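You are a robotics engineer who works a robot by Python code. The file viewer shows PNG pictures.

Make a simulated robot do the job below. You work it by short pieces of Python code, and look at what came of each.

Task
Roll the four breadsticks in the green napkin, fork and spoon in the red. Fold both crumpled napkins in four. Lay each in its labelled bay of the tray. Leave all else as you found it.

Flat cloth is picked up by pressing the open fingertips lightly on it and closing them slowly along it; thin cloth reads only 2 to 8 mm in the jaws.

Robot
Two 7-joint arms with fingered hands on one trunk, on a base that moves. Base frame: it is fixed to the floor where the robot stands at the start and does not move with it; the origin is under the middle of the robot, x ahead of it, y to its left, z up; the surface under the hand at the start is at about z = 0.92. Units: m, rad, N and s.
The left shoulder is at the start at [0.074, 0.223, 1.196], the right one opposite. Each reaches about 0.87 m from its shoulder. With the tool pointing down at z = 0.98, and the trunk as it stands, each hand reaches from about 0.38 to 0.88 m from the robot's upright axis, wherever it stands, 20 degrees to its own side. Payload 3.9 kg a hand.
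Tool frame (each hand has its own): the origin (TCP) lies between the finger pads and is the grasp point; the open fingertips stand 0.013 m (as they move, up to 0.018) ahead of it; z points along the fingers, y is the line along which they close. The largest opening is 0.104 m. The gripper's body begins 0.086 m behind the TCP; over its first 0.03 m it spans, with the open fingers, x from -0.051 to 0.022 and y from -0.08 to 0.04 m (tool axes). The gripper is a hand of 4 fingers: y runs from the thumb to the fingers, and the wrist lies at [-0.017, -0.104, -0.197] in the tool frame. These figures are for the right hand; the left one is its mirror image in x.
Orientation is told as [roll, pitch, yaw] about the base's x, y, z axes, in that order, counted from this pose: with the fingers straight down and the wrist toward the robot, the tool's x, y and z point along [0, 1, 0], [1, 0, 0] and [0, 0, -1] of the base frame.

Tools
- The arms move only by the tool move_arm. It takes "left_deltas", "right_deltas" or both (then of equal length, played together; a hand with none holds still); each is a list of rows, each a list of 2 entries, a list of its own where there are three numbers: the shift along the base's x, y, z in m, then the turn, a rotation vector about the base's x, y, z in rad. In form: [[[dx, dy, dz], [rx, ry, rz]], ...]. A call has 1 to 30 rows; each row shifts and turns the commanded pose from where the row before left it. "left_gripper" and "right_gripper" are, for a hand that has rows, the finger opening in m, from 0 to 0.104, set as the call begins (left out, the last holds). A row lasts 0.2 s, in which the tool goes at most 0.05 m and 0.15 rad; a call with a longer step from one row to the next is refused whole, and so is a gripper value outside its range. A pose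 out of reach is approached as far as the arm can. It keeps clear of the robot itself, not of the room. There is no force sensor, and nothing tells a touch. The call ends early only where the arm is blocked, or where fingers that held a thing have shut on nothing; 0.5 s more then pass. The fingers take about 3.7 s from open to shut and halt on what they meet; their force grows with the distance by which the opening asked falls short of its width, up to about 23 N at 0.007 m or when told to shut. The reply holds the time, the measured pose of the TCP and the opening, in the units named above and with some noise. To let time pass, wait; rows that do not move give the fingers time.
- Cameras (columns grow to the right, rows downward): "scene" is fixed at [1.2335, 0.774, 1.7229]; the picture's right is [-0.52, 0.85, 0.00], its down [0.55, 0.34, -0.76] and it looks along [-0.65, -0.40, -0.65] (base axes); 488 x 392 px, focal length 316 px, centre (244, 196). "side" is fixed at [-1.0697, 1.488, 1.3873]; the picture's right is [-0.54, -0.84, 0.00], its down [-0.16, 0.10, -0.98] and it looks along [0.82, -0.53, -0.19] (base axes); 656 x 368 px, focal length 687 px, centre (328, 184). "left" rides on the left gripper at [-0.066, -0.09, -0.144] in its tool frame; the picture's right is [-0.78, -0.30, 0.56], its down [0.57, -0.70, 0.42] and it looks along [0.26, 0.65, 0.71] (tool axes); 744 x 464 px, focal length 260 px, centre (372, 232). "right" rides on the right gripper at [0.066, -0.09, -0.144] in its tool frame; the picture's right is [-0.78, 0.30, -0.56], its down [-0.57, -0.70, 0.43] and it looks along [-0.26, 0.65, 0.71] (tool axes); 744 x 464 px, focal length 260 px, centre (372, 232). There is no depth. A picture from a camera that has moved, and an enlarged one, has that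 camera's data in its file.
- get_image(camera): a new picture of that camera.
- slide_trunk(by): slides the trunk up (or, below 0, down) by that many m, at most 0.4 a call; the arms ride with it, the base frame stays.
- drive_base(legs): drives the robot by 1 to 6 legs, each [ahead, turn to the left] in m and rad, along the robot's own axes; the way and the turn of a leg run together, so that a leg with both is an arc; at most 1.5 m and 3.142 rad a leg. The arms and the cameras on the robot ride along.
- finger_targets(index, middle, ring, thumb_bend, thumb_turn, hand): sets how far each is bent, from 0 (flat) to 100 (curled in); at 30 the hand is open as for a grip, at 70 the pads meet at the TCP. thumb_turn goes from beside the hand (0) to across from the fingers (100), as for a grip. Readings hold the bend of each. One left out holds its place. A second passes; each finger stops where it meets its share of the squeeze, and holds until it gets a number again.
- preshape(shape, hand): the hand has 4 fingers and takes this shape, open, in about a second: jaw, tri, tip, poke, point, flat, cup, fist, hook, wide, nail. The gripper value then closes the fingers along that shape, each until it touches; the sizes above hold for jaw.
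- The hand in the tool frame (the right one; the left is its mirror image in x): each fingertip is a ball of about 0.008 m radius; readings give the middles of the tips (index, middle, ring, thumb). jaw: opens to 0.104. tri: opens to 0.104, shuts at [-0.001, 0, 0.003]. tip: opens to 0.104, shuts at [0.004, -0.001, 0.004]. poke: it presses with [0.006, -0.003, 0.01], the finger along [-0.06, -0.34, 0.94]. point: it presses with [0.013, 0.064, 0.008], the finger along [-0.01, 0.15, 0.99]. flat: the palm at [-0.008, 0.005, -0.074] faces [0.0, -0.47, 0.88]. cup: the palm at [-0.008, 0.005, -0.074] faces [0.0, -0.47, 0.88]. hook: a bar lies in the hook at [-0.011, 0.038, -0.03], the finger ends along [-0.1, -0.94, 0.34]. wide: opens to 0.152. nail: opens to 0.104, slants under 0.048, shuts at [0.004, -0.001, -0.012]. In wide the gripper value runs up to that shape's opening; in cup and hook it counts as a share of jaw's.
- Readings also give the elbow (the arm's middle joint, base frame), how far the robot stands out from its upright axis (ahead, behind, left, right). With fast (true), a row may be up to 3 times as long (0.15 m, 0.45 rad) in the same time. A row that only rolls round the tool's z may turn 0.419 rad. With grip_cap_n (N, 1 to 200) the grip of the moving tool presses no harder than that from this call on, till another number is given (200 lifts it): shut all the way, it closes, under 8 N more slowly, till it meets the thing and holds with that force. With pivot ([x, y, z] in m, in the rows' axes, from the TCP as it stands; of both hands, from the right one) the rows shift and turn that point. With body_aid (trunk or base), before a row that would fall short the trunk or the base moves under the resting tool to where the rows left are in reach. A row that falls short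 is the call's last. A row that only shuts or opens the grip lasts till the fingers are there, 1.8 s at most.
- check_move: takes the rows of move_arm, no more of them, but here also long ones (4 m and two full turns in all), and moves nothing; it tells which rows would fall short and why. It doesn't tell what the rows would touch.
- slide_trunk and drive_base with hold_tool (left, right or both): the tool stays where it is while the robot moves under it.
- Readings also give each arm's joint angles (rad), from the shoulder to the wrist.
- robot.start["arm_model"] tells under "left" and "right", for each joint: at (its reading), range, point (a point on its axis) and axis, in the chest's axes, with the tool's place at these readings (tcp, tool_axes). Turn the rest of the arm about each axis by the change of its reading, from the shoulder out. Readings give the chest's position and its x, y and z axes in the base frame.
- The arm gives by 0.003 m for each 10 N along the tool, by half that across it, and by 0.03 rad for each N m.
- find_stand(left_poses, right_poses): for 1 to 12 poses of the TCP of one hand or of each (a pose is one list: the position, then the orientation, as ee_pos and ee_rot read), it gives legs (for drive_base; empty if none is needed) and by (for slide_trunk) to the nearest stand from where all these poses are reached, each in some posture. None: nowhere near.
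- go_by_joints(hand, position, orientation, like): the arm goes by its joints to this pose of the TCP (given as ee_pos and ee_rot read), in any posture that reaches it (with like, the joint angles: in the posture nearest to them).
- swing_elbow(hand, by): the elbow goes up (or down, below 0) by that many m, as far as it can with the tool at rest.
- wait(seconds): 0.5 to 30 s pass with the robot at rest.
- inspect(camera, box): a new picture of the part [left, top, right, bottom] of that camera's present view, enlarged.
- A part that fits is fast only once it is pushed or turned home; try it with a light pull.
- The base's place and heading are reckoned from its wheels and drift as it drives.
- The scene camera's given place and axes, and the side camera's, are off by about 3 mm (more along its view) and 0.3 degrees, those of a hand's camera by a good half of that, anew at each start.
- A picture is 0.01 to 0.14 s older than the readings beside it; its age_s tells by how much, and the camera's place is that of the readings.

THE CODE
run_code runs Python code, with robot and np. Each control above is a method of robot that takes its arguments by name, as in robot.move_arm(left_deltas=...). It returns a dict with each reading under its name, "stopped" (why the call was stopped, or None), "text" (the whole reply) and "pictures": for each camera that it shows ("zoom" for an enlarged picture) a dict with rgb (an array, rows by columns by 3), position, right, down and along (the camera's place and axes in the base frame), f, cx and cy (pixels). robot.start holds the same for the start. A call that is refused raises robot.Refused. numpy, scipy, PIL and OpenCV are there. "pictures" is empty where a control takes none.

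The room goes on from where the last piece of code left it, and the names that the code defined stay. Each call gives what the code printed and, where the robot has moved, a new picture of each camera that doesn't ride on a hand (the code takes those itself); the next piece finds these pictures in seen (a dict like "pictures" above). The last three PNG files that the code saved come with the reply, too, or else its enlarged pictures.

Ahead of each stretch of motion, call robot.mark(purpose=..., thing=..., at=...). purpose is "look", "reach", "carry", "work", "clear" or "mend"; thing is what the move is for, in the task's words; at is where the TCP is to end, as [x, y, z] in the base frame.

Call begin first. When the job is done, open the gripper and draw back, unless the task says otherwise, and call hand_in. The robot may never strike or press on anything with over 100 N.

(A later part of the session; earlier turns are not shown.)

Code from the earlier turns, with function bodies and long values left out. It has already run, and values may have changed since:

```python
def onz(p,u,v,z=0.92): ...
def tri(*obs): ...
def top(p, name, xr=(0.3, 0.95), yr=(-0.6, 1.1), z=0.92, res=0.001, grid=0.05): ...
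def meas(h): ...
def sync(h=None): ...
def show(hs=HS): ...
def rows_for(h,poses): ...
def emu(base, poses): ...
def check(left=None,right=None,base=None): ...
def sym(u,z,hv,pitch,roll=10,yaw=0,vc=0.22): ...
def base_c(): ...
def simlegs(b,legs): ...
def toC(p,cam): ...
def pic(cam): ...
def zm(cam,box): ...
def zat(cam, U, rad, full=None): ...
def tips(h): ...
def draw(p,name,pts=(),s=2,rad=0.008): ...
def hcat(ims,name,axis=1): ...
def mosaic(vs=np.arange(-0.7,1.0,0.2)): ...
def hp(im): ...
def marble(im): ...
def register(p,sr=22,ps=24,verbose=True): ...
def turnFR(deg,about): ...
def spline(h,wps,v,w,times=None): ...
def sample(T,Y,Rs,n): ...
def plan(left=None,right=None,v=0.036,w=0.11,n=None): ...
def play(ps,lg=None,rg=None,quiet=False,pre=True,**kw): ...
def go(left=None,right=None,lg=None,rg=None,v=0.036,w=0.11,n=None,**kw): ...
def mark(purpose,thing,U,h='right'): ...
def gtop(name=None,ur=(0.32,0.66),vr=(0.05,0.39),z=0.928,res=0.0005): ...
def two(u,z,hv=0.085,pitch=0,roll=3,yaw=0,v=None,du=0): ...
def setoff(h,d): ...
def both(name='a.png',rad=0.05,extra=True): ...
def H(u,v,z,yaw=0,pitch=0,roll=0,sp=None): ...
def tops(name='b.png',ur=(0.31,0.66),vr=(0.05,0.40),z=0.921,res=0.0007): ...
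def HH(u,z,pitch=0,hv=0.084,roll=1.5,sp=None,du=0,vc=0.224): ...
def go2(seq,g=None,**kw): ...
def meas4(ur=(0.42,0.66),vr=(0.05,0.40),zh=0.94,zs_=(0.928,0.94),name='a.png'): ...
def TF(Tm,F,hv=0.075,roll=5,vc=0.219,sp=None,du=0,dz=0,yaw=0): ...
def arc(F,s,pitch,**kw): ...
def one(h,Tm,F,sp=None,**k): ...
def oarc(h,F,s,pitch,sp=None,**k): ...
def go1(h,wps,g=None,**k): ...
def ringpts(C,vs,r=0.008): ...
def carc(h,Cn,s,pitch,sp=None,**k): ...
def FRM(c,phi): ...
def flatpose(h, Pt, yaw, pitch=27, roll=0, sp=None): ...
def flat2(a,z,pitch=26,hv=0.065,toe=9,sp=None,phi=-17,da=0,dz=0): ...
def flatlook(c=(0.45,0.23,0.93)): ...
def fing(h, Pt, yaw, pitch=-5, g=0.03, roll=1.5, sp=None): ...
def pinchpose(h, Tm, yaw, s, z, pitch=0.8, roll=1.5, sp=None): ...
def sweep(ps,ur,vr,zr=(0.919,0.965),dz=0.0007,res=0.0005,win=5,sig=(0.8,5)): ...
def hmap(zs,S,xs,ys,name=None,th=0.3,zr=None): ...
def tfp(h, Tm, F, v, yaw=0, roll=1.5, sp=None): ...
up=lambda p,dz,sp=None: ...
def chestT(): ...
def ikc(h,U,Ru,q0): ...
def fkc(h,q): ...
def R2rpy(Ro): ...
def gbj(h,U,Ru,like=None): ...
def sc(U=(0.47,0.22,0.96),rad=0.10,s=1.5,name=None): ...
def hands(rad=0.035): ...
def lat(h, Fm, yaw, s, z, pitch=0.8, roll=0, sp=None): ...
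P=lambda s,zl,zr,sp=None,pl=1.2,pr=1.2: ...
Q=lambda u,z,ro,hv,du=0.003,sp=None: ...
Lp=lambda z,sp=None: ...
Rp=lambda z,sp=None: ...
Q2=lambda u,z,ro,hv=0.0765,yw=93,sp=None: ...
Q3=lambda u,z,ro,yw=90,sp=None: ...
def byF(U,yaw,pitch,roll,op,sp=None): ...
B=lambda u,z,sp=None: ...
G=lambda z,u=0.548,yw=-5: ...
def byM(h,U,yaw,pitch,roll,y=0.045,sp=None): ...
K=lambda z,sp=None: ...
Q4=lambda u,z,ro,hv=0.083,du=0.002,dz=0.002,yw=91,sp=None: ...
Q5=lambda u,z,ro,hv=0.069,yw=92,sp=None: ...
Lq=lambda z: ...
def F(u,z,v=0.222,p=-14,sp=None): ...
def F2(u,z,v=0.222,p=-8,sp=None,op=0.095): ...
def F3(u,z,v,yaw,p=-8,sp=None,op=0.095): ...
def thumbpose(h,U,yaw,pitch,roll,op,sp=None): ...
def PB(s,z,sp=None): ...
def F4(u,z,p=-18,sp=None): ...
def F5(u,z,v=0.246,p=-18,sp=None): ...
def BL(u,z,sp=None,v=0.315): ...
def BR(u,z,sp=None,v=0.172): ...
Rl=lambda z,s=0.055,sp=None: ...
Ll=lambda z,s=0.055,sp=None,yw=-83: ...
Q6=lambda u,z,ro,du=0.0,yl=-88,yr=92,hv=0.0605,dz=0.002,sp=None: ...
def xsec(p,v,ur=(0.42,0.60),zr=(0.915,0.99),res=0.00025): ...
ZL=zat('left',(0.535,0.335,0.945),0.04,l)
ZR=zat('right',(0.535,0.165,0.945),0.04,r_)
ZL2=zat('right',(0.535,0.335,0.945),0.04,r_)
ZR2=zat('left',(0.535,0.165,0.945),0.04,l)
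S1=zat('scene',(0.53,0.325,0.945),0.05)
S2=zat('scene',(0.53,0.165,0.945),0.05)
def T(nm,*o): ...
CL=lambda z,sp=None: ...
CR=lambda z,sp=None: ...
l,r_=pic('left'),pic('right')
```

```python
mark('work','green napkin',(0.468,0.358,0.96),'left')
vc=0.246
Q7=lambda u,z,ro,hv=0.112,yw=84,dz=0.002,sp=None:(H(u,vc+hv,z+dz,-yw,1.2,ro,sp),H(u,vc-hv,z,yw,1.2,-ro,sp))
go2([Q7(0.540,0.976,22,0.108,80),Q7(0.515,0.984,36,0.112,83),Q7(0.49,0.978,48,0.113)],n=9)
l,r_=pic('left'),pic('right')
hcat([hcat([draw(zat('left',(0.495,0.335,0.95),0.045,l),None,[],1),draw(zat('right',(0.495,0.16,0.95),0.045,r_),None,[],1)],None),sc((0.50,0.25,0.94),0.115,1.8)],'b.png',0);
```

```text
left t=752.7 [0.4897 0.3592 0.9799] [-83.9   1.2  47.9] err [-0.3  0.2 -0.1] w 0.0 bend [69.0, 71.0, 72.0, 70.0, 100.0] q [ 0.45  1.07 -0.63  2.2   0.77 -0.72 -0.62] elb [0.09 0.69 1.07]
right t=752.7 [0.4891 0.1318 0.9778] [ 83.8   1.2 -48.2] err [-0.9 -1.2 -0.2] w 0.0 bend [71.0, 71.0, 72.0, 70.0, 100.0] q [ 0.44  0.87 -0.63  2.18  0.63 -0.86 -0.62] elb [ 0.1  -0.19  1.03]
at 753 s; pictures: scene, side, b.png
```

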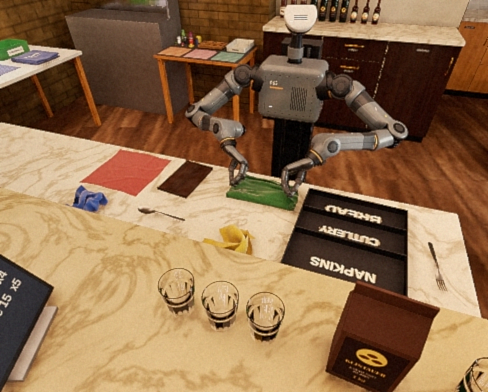

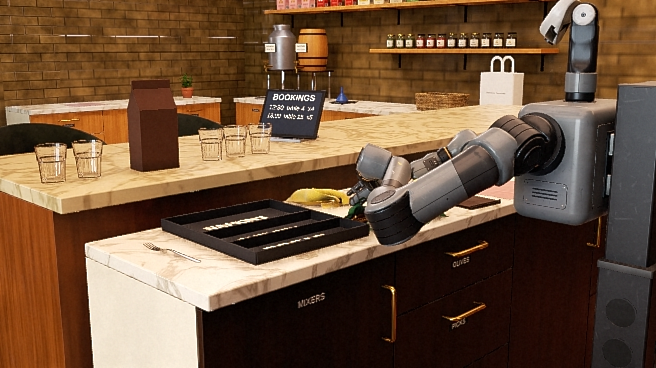

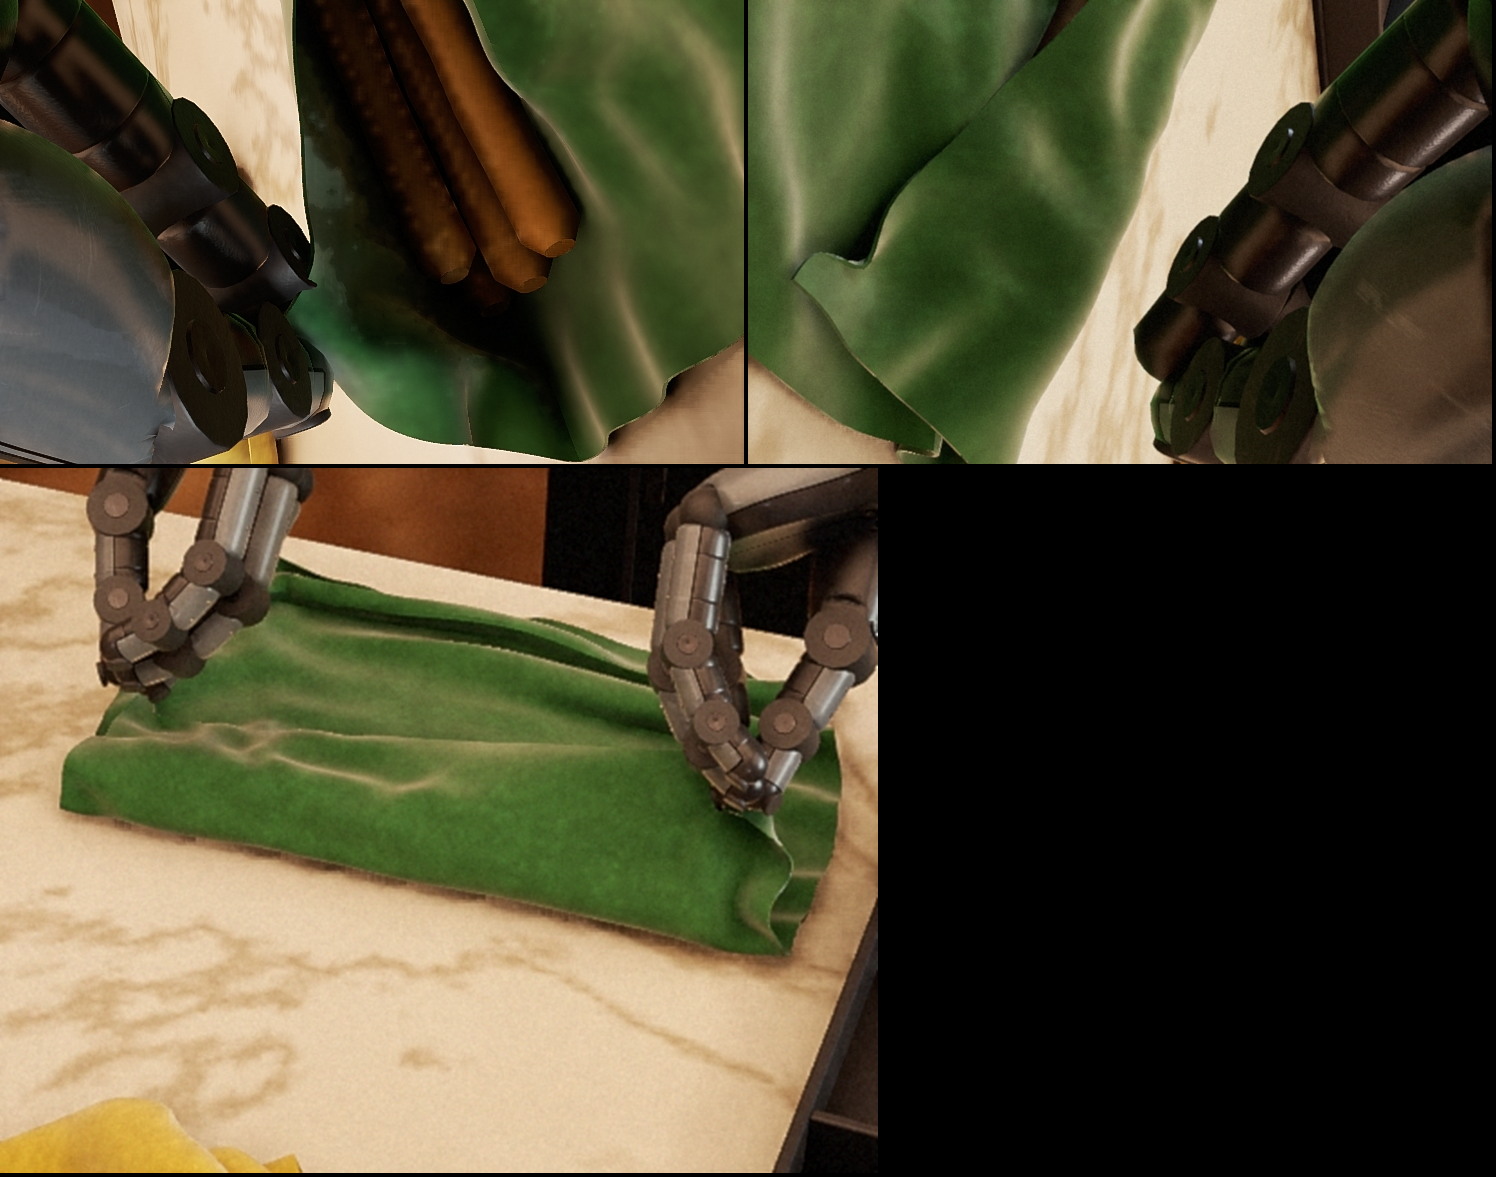

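```python
go(left=[H(0.474,0.361,0.972,-84,1.2,54),H(0.465,0.361,0.963,-84,1.2,57,0.008)],right=[H(0.465,0.135,0.985,86,1.2,-38),H(0.44,0.14,0.988,88,1.2,-28)],rg=0.0385,n=5)
mark('clear','green napkin',(0.40,0.335,0.985),'left')
go(left=[H(0.462,0.363,0.963,-84,1.2,57)],lg=0.03,n=5)
go2([(H(0.44,0.355,0.972,-86,1.2,48),H(0.425,0.143,0.986,89,1.2,-22)),(H(0.40,0.338,0.985,-89,1.2,18),H(0.395,0.148,0.983,90,1.2,-10))],0.0385,n=7)
meas4((0.32,0.58),(0.06,0.42),0.928,(0.925,0.94),'a.png')
l,r_=pic('left'),pic('right')
hcat([hcat([draw(l,None,[],1),draw(r_,None,[],1)],None),hcat([sc((0.46,0.25,0.93),0.12,1.5),draw(zat('side',(0.48,0.32,0.95),0.05),None,[],1.1)],None)],'b.png',0);
```

```text
left t=757.5 [0.4644 0.3615 0.9635] [-84.2   1.3  56.8] err [-0.6  0.5  0.5] w 0.0 bend [69.0, 71.0, 72.0, 70.0, 100.0] q [ 0.22  1.02 -0.6   2.26  0.44 -0.61 -0.61] elb [0.04 0.69 1.04]
right t=757.5 [0.4388 0.1393 0.9876] [ 88.    1.2 -28.3] err [-1.2 -0.7 -0.4] w 0.0376 bend [55.0, 55.0, 56.0, 56.0, 100.0] q [ 0.56  0.96 -0.55  2.22  1.14 -1.09 -0.61] elb [ 0.13 -0.2   1.07]
left t=759.6 [0.4624 0.3632 0.963 ] [-84.2   1.2  56.8] err [ 0.4  0.2 -0. ] w 0.0308 bend [58.0, 59.0, 59.0, 58.0, 100.0] q [ 0.22  1.03 -0.6   2.27  0.44 -0.61 -0.61] elb [0.04 0.69 1.04]
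left t=761.5 [0.4003 0.3382 0.9853] [-89.    1.6  17.8] err [0.3 0.2 0.3] w 0.0382 bend [55.0, 56.0, 55.0, 56.0, 100.0] q [ 0.63  1.19 -0.6   2.25  1.49 -1.03 -0.62] elb [0.11 0.7  1.13]
right t=761.5 [0.3946 0.1467 0.9822] [ 90.    1.  -10.3] err [-0.4 -1.3 -0.8] w 0.0374 bend [55.0, 55.0, 56.0, 56.0, 100.0] q [ 0.64  0.94 -0.53  2.17  1.44 -1.28 -0.55] elb [ 0.14 -0.2   1.08]
at 761 s; pictures: scene, side, a.png, b.png
```

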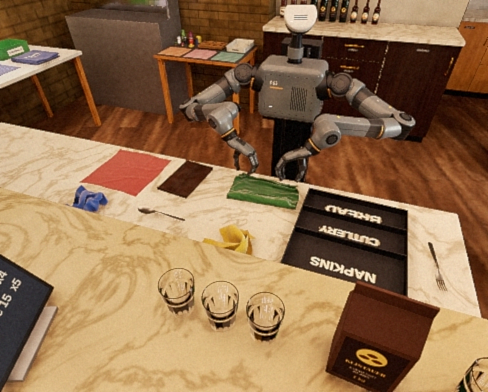

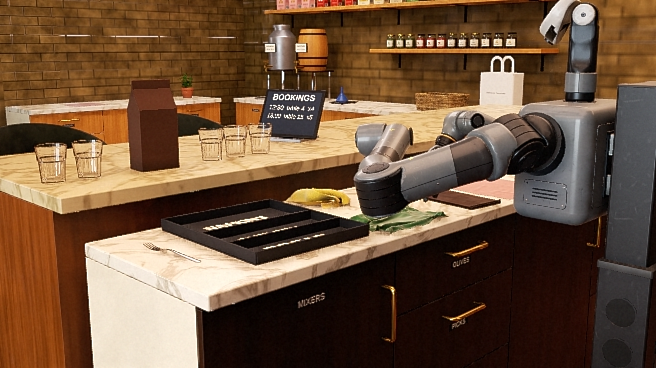

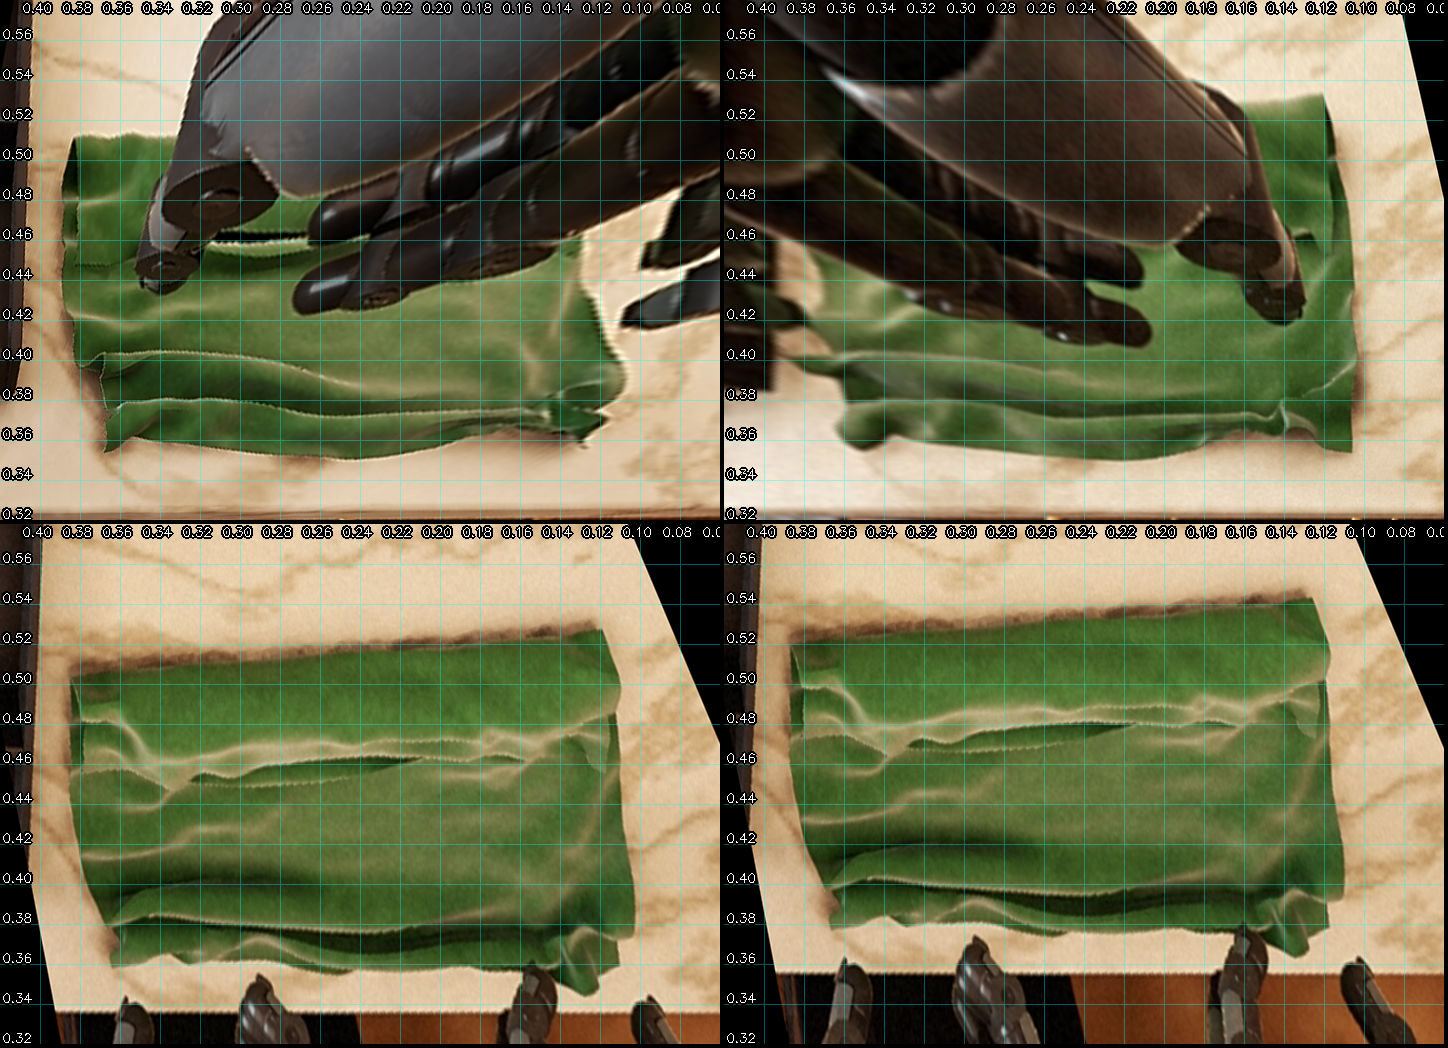

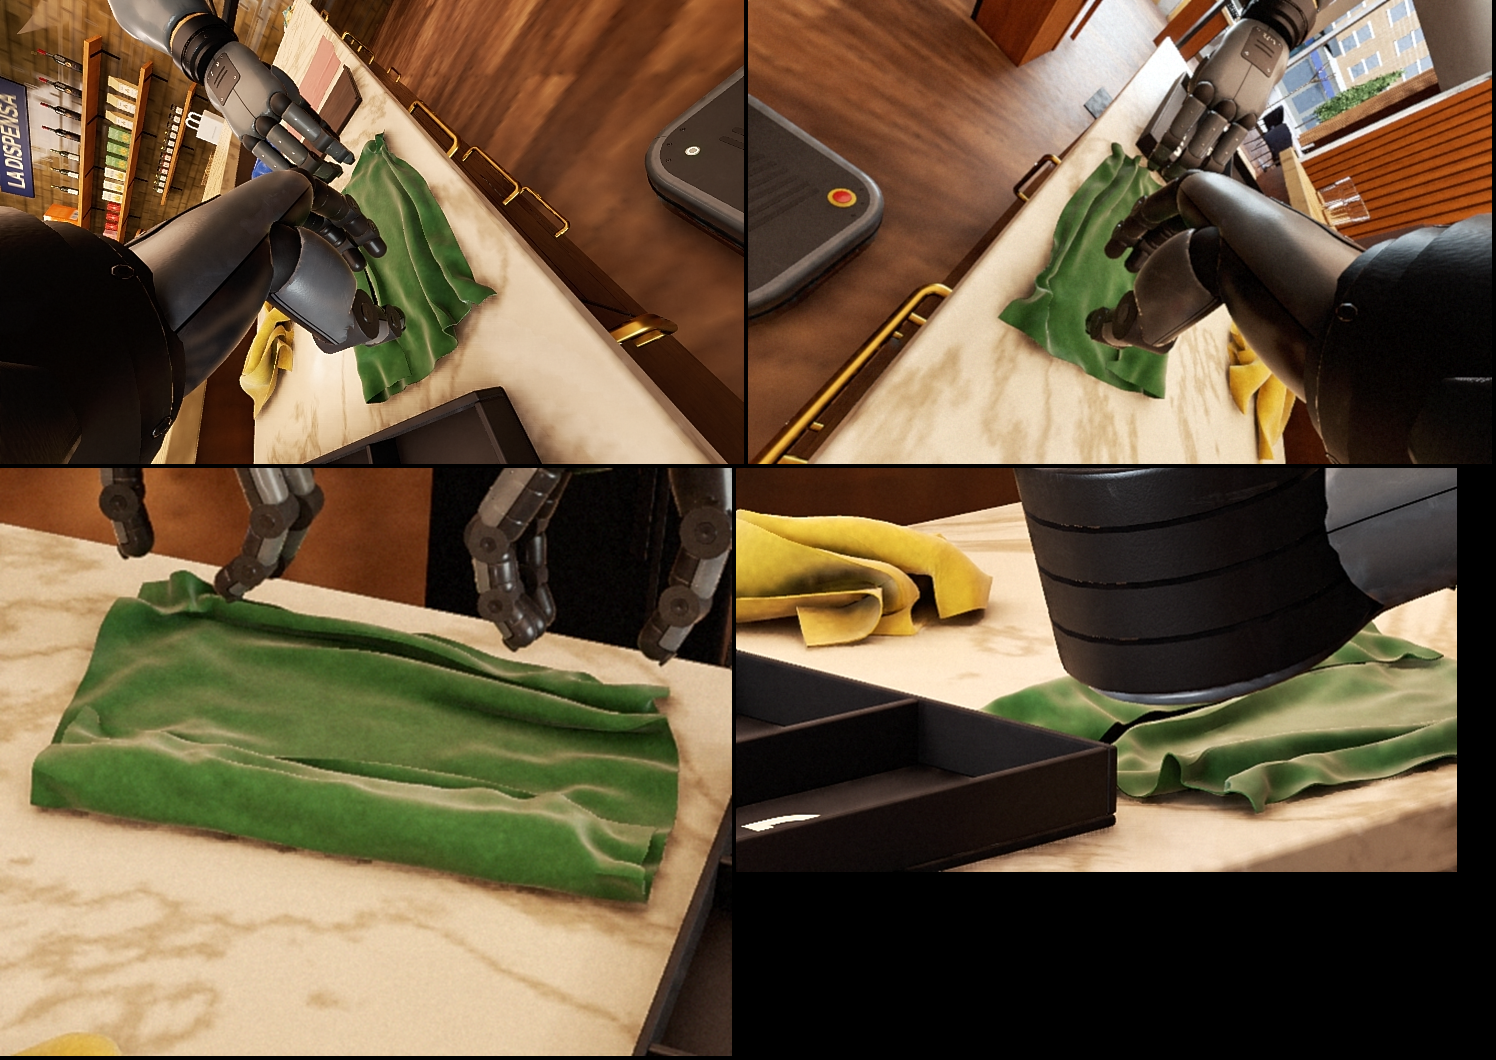

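```python
FL=(0.372,0.303); FR_=(0.372,0.170)
Ll=lambda z,s=0.052,sp=None:lat('left',FL,-92,s,z,1.3,0,sp)
Rl=lambda z,s=0.052,sp=None:lat('right',FR_,90,s,z,1.3,0,sp)
mark('reach','green napkin',Ll(0.932)[0],'left')
go2([(Ll(0.96),Rl(0.96)),(Ll(0.9345,sp=0.009),Rl(0.9345,sp=0.009))],0.0355)
print(np.round(tips('left'),4));print(np.round(tips('right'),4))
hcat([hands(0.04),sc((0.40,0.24,0.93),0.11,1.5)],'b.png',0);
```

```text
left t=762.9 [0.3731 0.3294 0.9344] [-92.1   1.2   0.1] err [ 0.2  0.4 -0.1] w 0.037 bend [56.0, 56.0, 57.0, 55.0, 100.0] q [ 0.69  1.07 -0.68  2.08  1.69 -1.2  -0.67] elb [0.13 0.68 1.11]
right t=762.9 [0.3717 0.1425 0.9338] [89.8  1.4 -0.3] err [-0.3 -1.5 -0.7] w 0.0348 bend [56.0, 56.0, 56.0, 57.0, 100.0] q [ 0.59  0.92 -0.57  2.1   1.51 -1.3  -0.57] elb [ 0.13 -0.19  1.06]
[[0.3634 0.3048 0.9309]
 [0.3827 0.303  0.9325]
 [0.404  0.3018 0.9344]
 [0.3738 0.3563 0.9309]]
[[0.363  0.1689 0.9309]
 [0.3824 0.1686 0.9308]
 [0.4036 0.1683 0.9348]
 [0.3725 0.1158 0.93  ]]
at 763 s; pictures: scene, side, b.png
```

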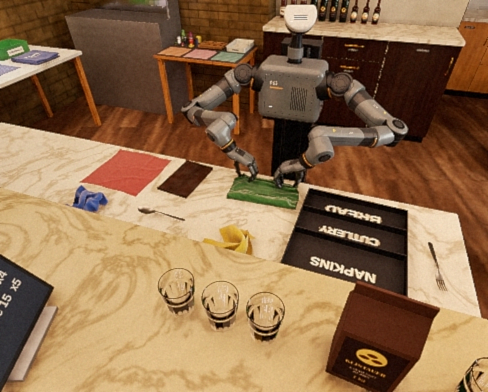

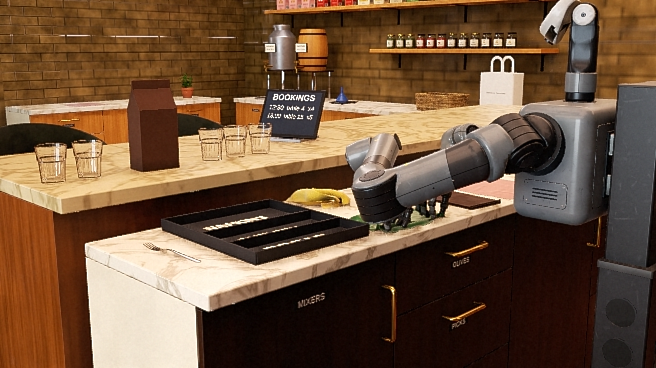

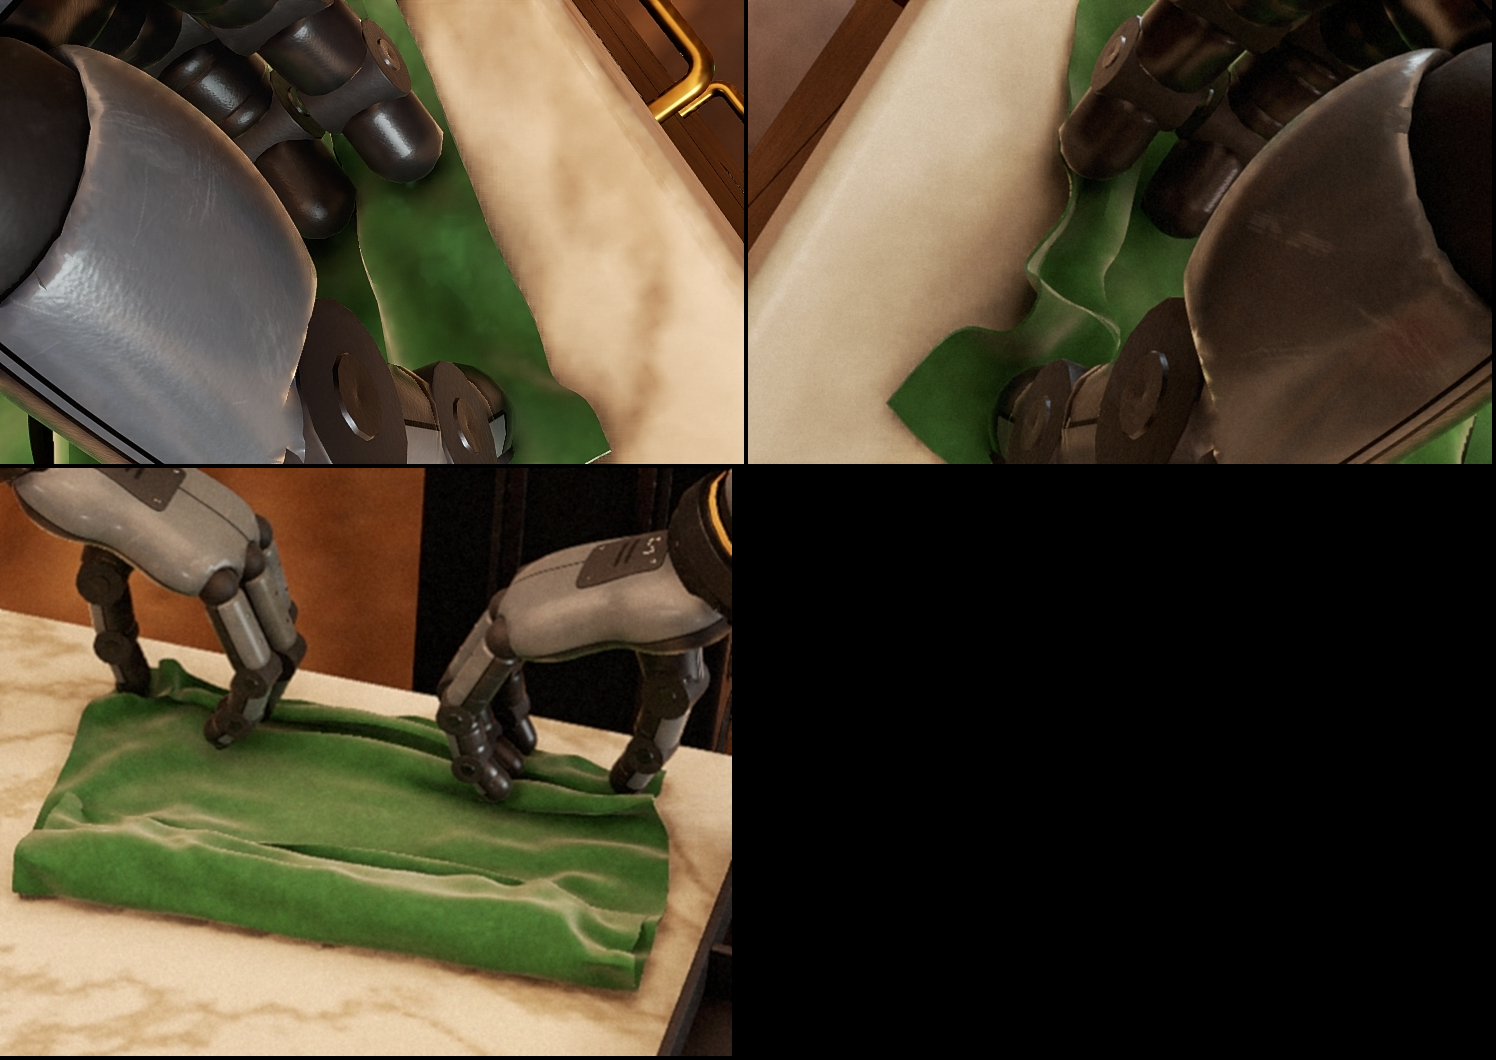

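```python
go2([(Ll(0.9298,sp=0.003),Rl(0.9298,sp=0.003))])
mark('work','green napkin',(0.56,0.315,0.95),'left')
go2([(Ll(0.9298,0.03),Rl(0.9298,0.03))],0.0,n=7,grip_cap_n=20)
vc=0.2365
Q8=lambda u,z,ro,hv=0.081,vc=0.2365,sp=None,du=0.0:(H(u-du,vc+hv,z+0.002,-91,1.2,ro,sp),H(u+du,vc-hv,z,90,1.2,-ro,sp))
go2([Q8(0.374,0.95,0,sp=0.012),Q8(0.39,0.985,-2,vc=0.238,sp=0.02)])
l,r_=pic('left'),pic('right')
hcat([hcat([draw(l,None,[],1),draw(r_,None,[],1)],None),hcat([sc((0.44,0.25,0.94),0.12,1.5),draw(zat('side',(0.44,0.3,0.95),0.06),None,[],1.1)],None)],'b.png',0);
```

```text
left t=763.8 [0.3728 0.3295 0.9331] [-92.1   1.    0.3] err [-0.1  0.5  3.3] w 0.0374 bend [56.0, 56.0, 57.0, 55.0, 100.0] q [ 0.69  1.07 -0.69  2.08  1.68 -1.2  -0.67] elb [0.13 0.68 1.11]
right t=763.8 [0.3713 0.1426 0.9322] [89.8  1.2 -0.6] err [-0.7 -1.4  2.4] w 0.0352 bend [56.0, 56.0, 56.0, 57.0, 100.0] q [ 0.59  0.91 -0.58  2.1   1.5  -1.3  -0.57] elb [ 0.13 -0.19  1.06]
left t=765.7 [0.3716 0.3188 0.9312] [-92.1   1.2   0.2] err [-0.9  0.8  1.4] w 0.0051 bend [71.0, 71.0, 70.0, 72.0, 100.0] q [ 0.7   1.04 -0.7   2.07  1.66 -1.19 -0.65] elb [0.14 0.67 1.1 ]
right t=765.7 [0.3708 0.1531 0.9326] [89.8  1.2 -0.6] err [-1.2 -1.9  2.8] w 0.0 bend [71.0, 71.0, 71.0, 70.0, 100.0] q [ 0.6   0.89 -0.6   2.1   1.48 -1.3  -0.55] elb [ 0.14 -0.19  1.06]
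STOPPED: stopped in row 4 (left hand): the held thing left the tool; the commanded pose is now the measured one
t: 767.1
left_ee_pos: [0.3124, 0.4017, 0.9897]
left_ee_rot: [-0.031, -0.021, -1.368]
left_grip_width: 0.0
left_shape: jaw
left_bend: [71.0, 71.0, 71.0, 70.0, 100.0]
left_fingertips: [[-0.0064, 0.0046, 0.0037], [0.0111, 0.0051, 0.003], [0.0296, 0.0045, 0.0006], [0.0016, -0.0028, 0.0022]]
left_joint angles: [0.812, 1.031, -0.644, 2.012, 1.761, -1.3, -0.593]
left_elbow: [0.0111, 0.6829, 1.1211]
right_ee_pos: [0.3467, 0.2437, 0.9888]
right_ee_rot: [0.033, -0.021, 1.789]
right_grip_width: 0.0
right_shape: jaw
right_bend: [70.0, 71.0, 72.0, 70.0, 100.0]
right_fingertips: [[0.0077, 0.0028, 0.004], [-
left t=767.1 [0.3892 0.3193 0.9877] [-91.    1.2  -1.8] err [-0.8  0.3  0.7] w 0.0 bend [71.0, 71.0, 71.0, 70.0, 100.0] q [ 0.81  1.03 -0.64  2.01  1.76 -1.3  -0.59] elb [0.16 0.67 1.12]
right t=767.1 [0.3891 0.1557 0.9848] [89.8  1.2  1.9] err [-0.9 -1.3 -0.2] w 0.0 bend [70.0, 71.0, 72.0, 70.0, 100.0] q [ 0.73  0.87 -0.55  2.02  1.6  -1.4  -0.5 ] elb [ 0.17 -0.18  1.08]
left t=767.8 [0.39   0.3193 0.9874] [-91.    1.2  -1.8] err [-0.   0.3  0.4] w 0.0 bend [70.0, 71.0, 71.0, 70.0, 100.0] q [ 0.81  1.03 -0.64  2.01  1.76 -1.3  -0.6 ] elb [0.16 0.67 1.12]
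right t=767.8 [0.3904 0.1569 0.9851] [89.7  1.2  1.9] err [ 0.4 -0.1  0.1] w 0.0 bend [70.0, 71.0, 72.0, 70.0, 100.0] q [ 0.74  0.86 -0.55  2.02  1.6  -1.4  -0.5 ] elb [ 0.17 -0.17  1.08]
at 768 s; pictures: scene, side, b.png
```

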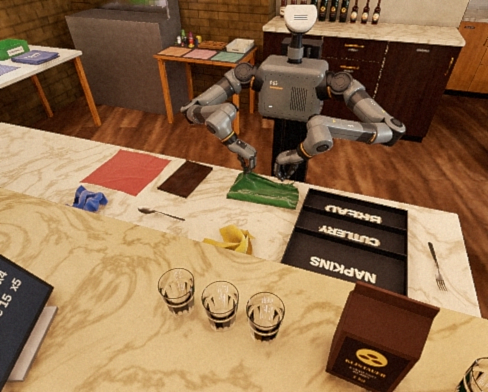

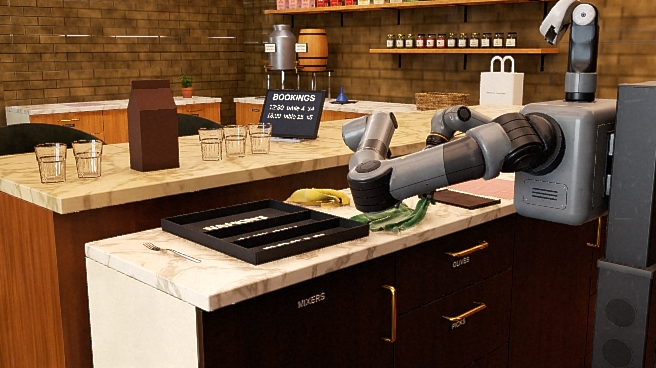

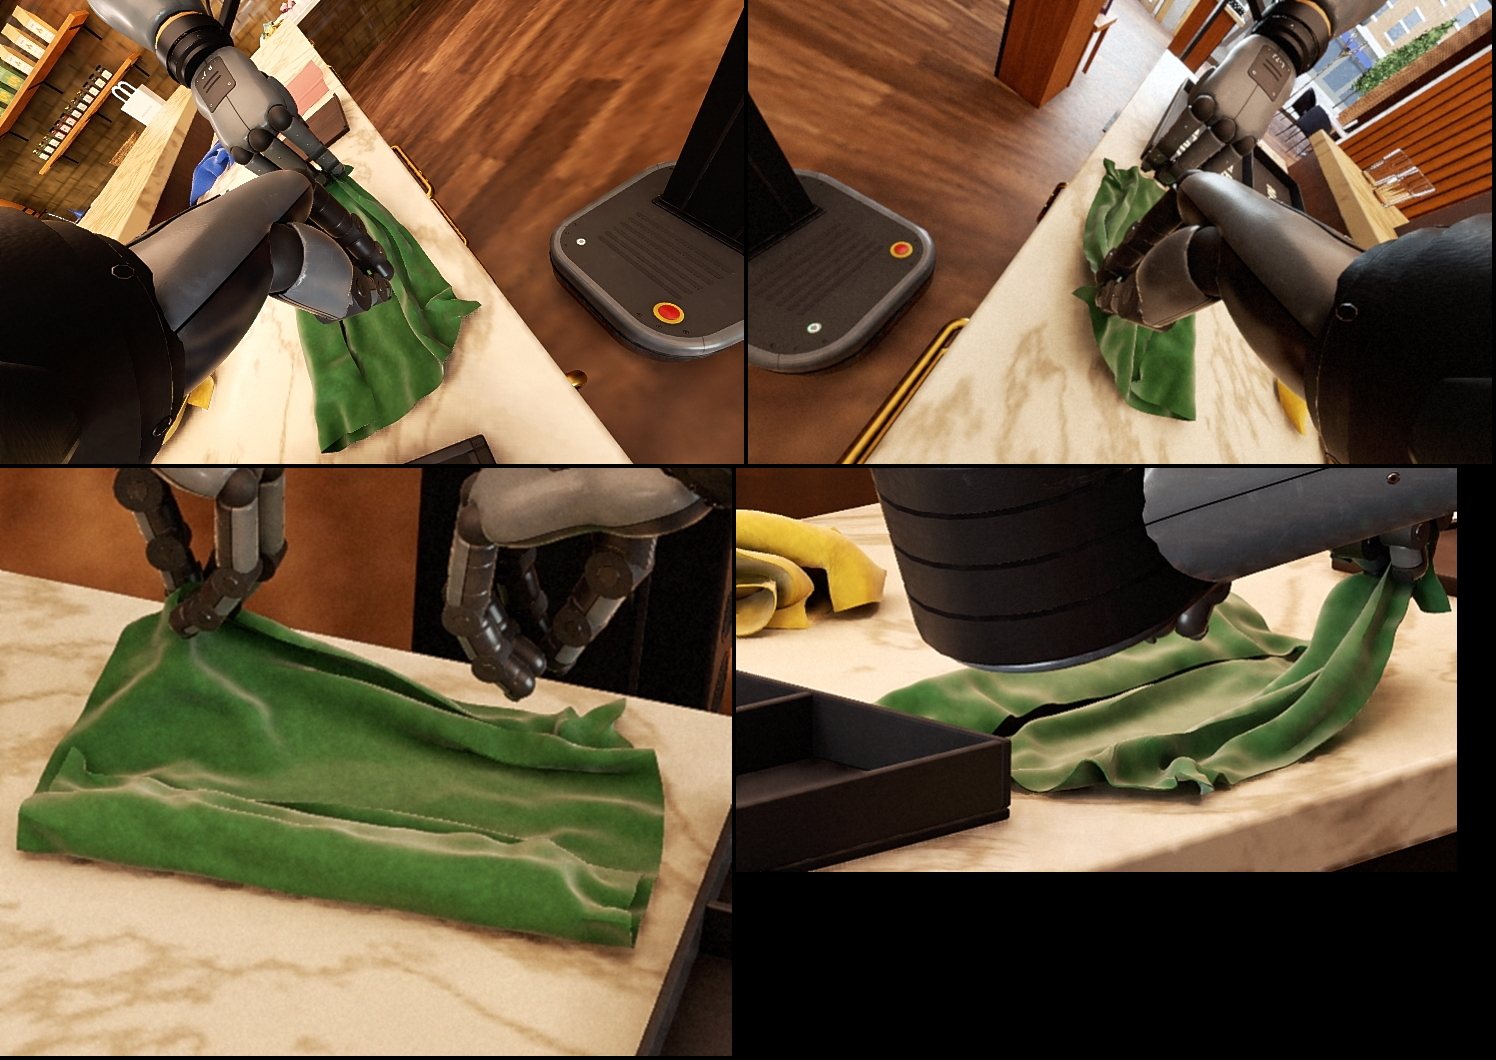

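```python
l,r_=pic('left'),pic('right')
ZL=zat('left',(0.37,0.33,0.93),0.045,l); ZL2=zat('right',(0.37,0.33,0.93),0.045,r_); S1=zat('scene',(0.375,0.33,0.93),0.05); S3=zat('side',(0.375,0.33,0.935),0.04)
hcat([hcat([draw(ZL,None,[],1),draw(ZL2,None,[],1)],None),hcat([draw(S1,None,[],1.5),draw(S3,None,[],1.15)],None),hcat([top(ZL,None,(0.32,0.46),(0.24,0.40),0.925,0.00025,0.02),top(S1,None,(0.32,0.46),(0.24,0.40),0.925,0.00025,0.02)],None)],'b.png',0);
```

```text
at 771 s; pictures: b.png
```

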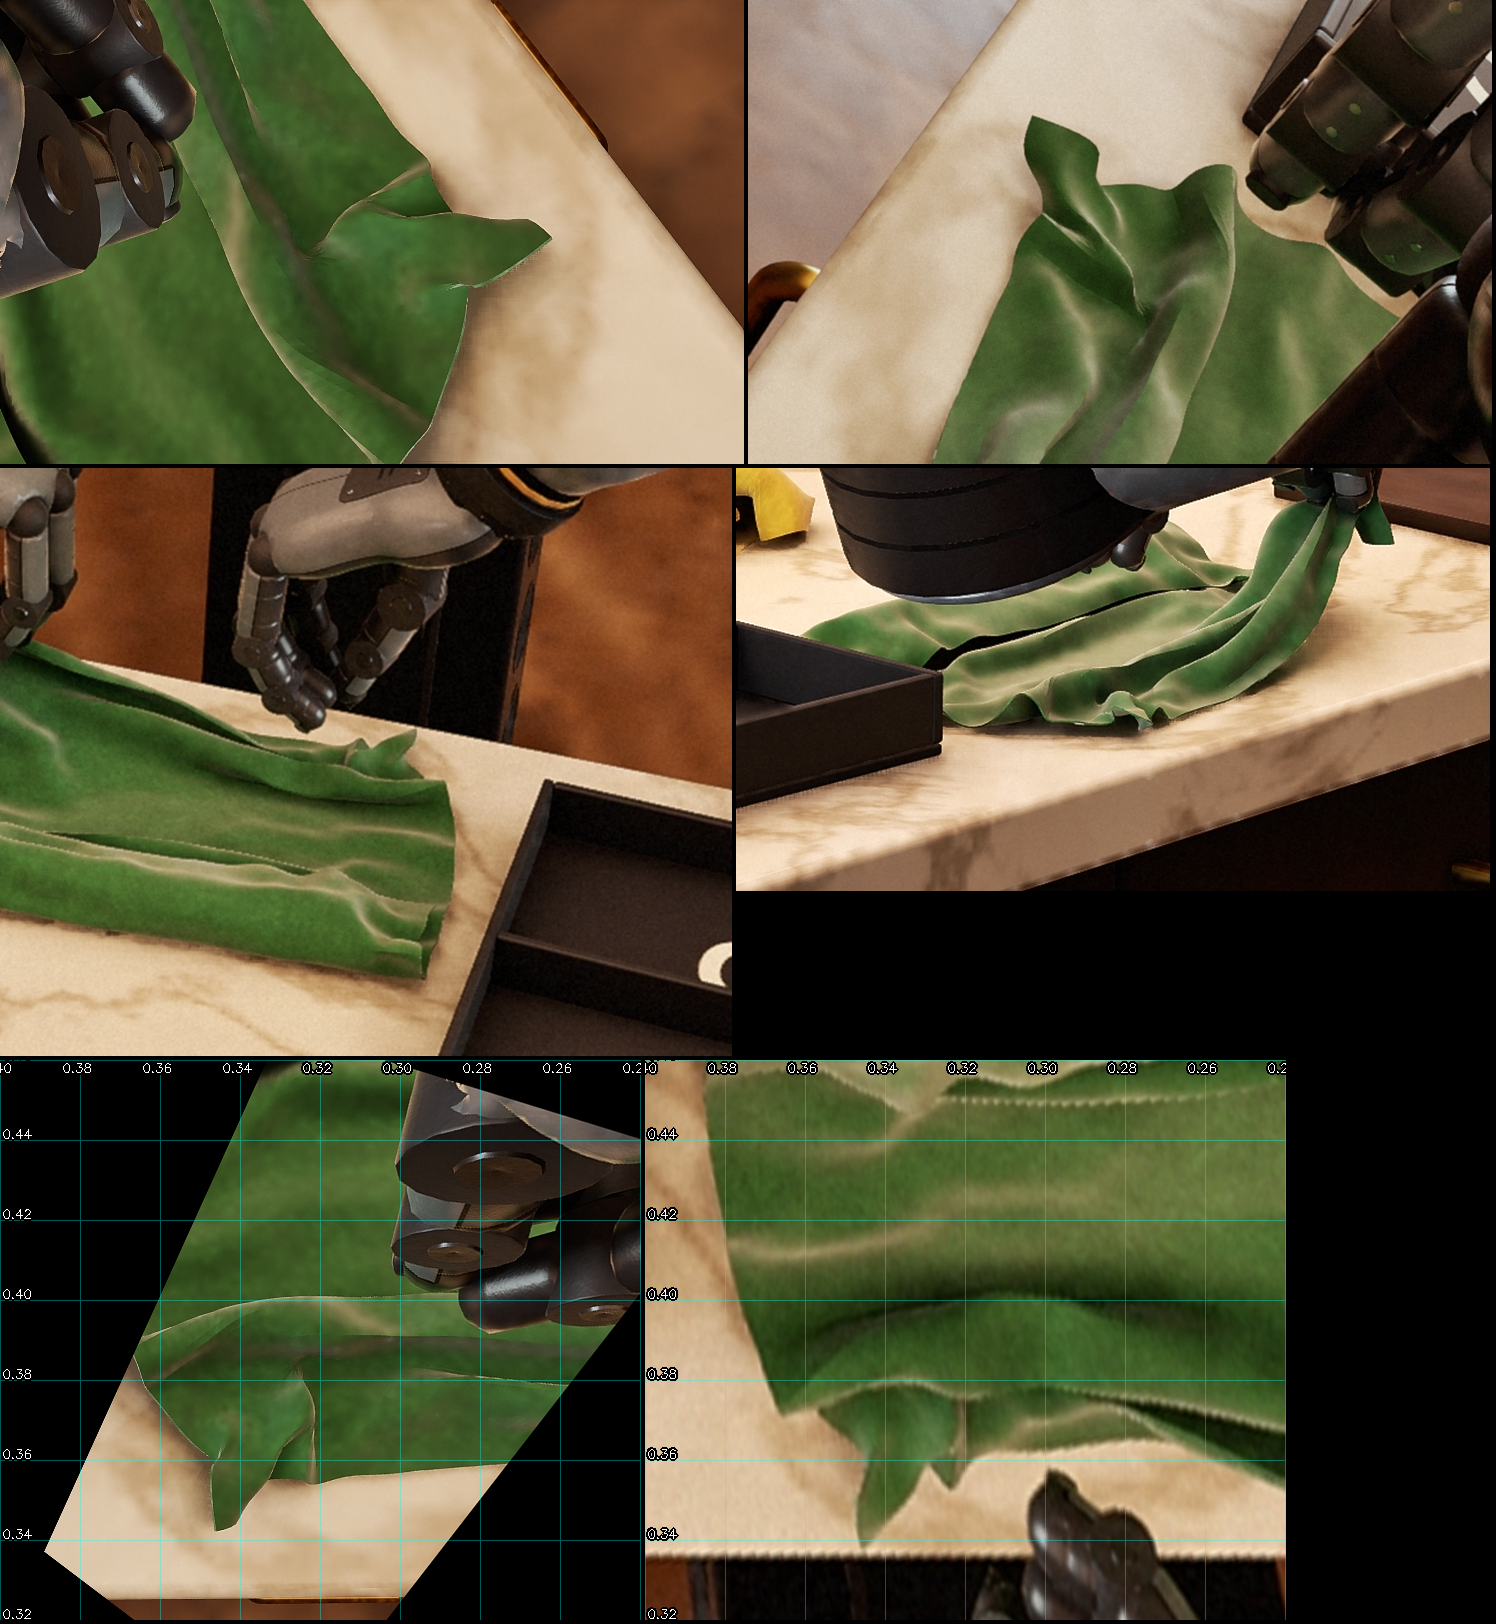

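```python
mark('mend','green napkin',(0.372,0.32,0.931),'left')
FL=(0.3695,0.292)
Ll=lambda z,s=0.058,sp=None:lat('left',FL,-97,s,z,1.5,0,sp)
go(left=[Ll(0.975),Ll(0.95),Ll(0.935,sp=0.008),Ll(0.9288,sp=0.004)],right=[H(0.385,0.16,0.975,90,1.2,1),H(0.38,0.162,0.965,90,1.2,0),H(0.378,0.163,0.96,90,1.2,0),H(0.378,0.163,0.96,90,1.2,0)],lg=0.0415,n=9)
print(np.round(tips('left'),4))
im1=hands(0.04)
go(left=[Ll(0.9288,0.04)],lg=0.0,n=8,grip_cap_n=20)
print(np.round(tips('left'),4))
r_=pic('right')
hcat([im1,hcat([draw(zat('left',meas('left')[0],0.035),None,[],1),draw(zat('right',meas('left')[0],0.035,r_),None,[],1)],None)],'b.png',0);
```

```text
left t=774.1 [0.3732 0.321  0.9331] [-97.    1.    0.1] err [0.2 0.2 4.3] w 0.042 bend [54.0, 54.0, 54.0, 53.0, 100.0] q [ 0.72  1.02 -0.69  2.03  1.7  -1.26 -0.74] elb [0.14 0.67 1.1 ]
right t=774.1 [0.3778 0.163  0.9605] [89.8  1.5 -0. ] err [-0.2  0.   0.5] w 0.0 bend [70.0, 71.0, 72.0, 70.0, 100.0] q [ 0.67  0.87 -0.58  2.08  1.52 -1.34 -0.51] elb [ 0.15 -0.18  1.07]
[[0.361  0.2939 0.9299]
 [0.3807 0.292  0.9293]
 [0.4007 0.2881 0.9331]
 [0.3765 0.3509 0.9292]]
left t=778.5 [0.3727 0.3128 0.9332] [-96.9   1.2   0.2] err [0.8 1.  4.4] w 0.0 bend [71.0, 71.0, 72.0, 70.0, 100.0] q [ 0.72  1.   -0.7   2.03  1.69 -1.25 -0.73] elb [0.15 0.66 1.1 ]
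[[0.3654 0.3119 0.9289]
 [0.3834 0.3113 0.929 ]
 [0.4015 0.3097 0.933 ]
 [0.3749 0.3236 0.93  ]]
at 779 s; pictures: scene, side, b.png
```

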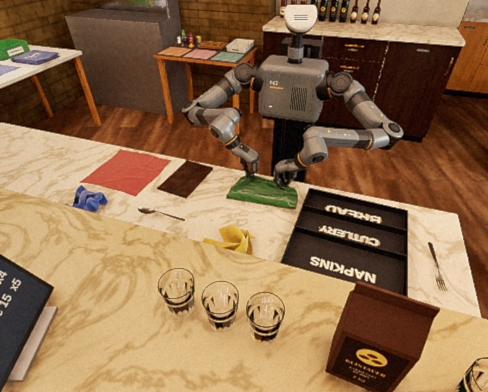

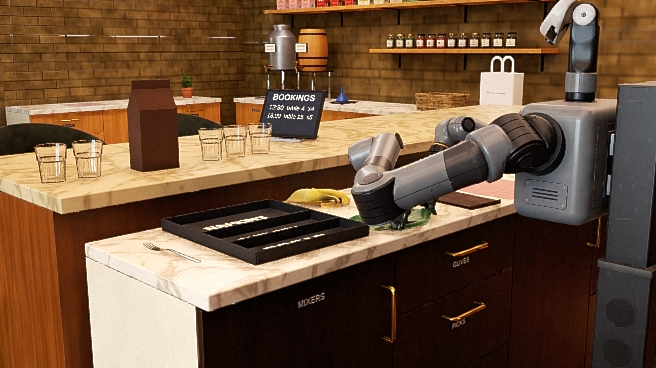

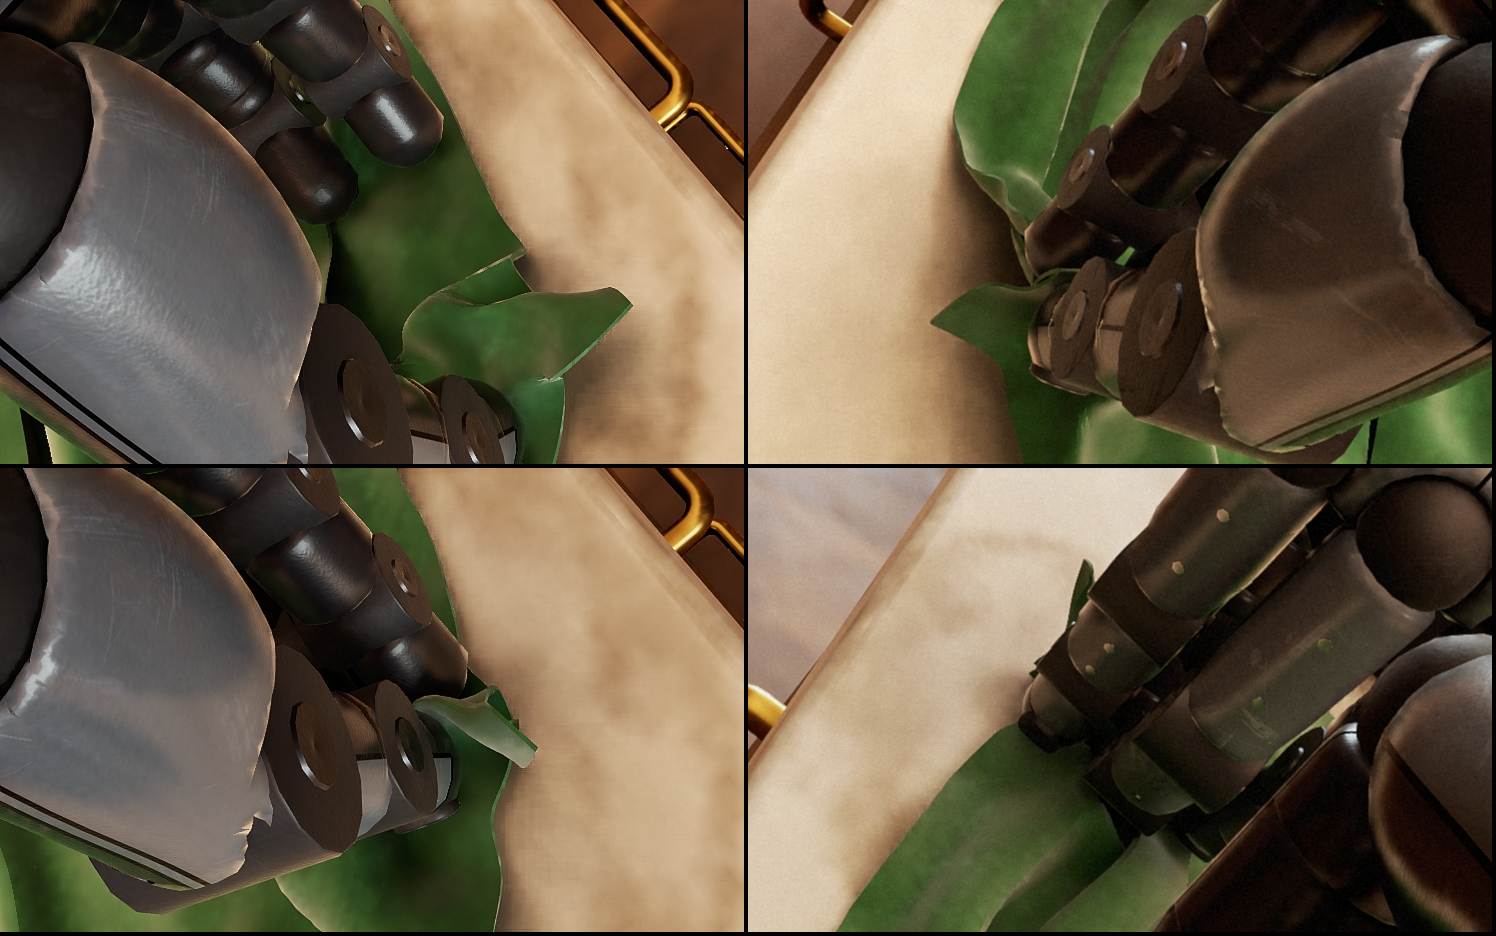

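```python
mark('work','green napkin',(0.56,0.325,0.95),'left')
Q8=lambda u,z,ro,hv=0.077,vc=0.238,sp=None,du=0.0,yl=-93:(H(u-du,vc+hv,z+0.002,yl,1.2,ro,sp),H(u+du,vc-hv,z,90,1.2,-ro,sp))
go2([(H(0.373,0.313,0.955,-96,1.3,0,0.012),H(0.378,0.163,0.962,90,1.2,0)),Q8(0.395,0.992,-3,vc=0.24,sp=0.02),Q8(0.44,1.018,-7,vc=0.244,sp=0.02),Q8(0.485,1.025,-10,vc=0.247,sp=0.02,du=0.002)])
l,r_=pic('left'),pic('right')
hcat([hcat([draw(l,None,[],1),draw(r_,None,[],1)],None),hcat([sc((0.48,0.25,0.96),0.12,1.5),draw(zat('side',(0.47,0.3,0.97),0.075),None,[],1.1)],None)],'b.png',0);
```

```text
left t=781.4 [0.4831 0.3241 1.027 ] [-92.9   1.2 -10.1] err [0.1 0.1 0. ] w 0.0 bend [71.0, 71.0, 72.0, 70.0, 100.0] q [ 1.12  0.76 -0.68  1.39  1.86 -1.59 -0.76] elb [0.23 0.59 1.15]
right t=781.4 [0.488  0.1698 1.0253] [89.8  1.1  9.8] err [ 1.  -0.2  0.3] w 0.0 bend [70.0, 71.0, 72.0, 70.0, 100.0] q [ 1.08  0.64 -0.6   1.41  1.7  -1.59 -0.64] elb [ 0.24 -0.1   1.12]
at 782 s; pictures: scene, side, b.png
```

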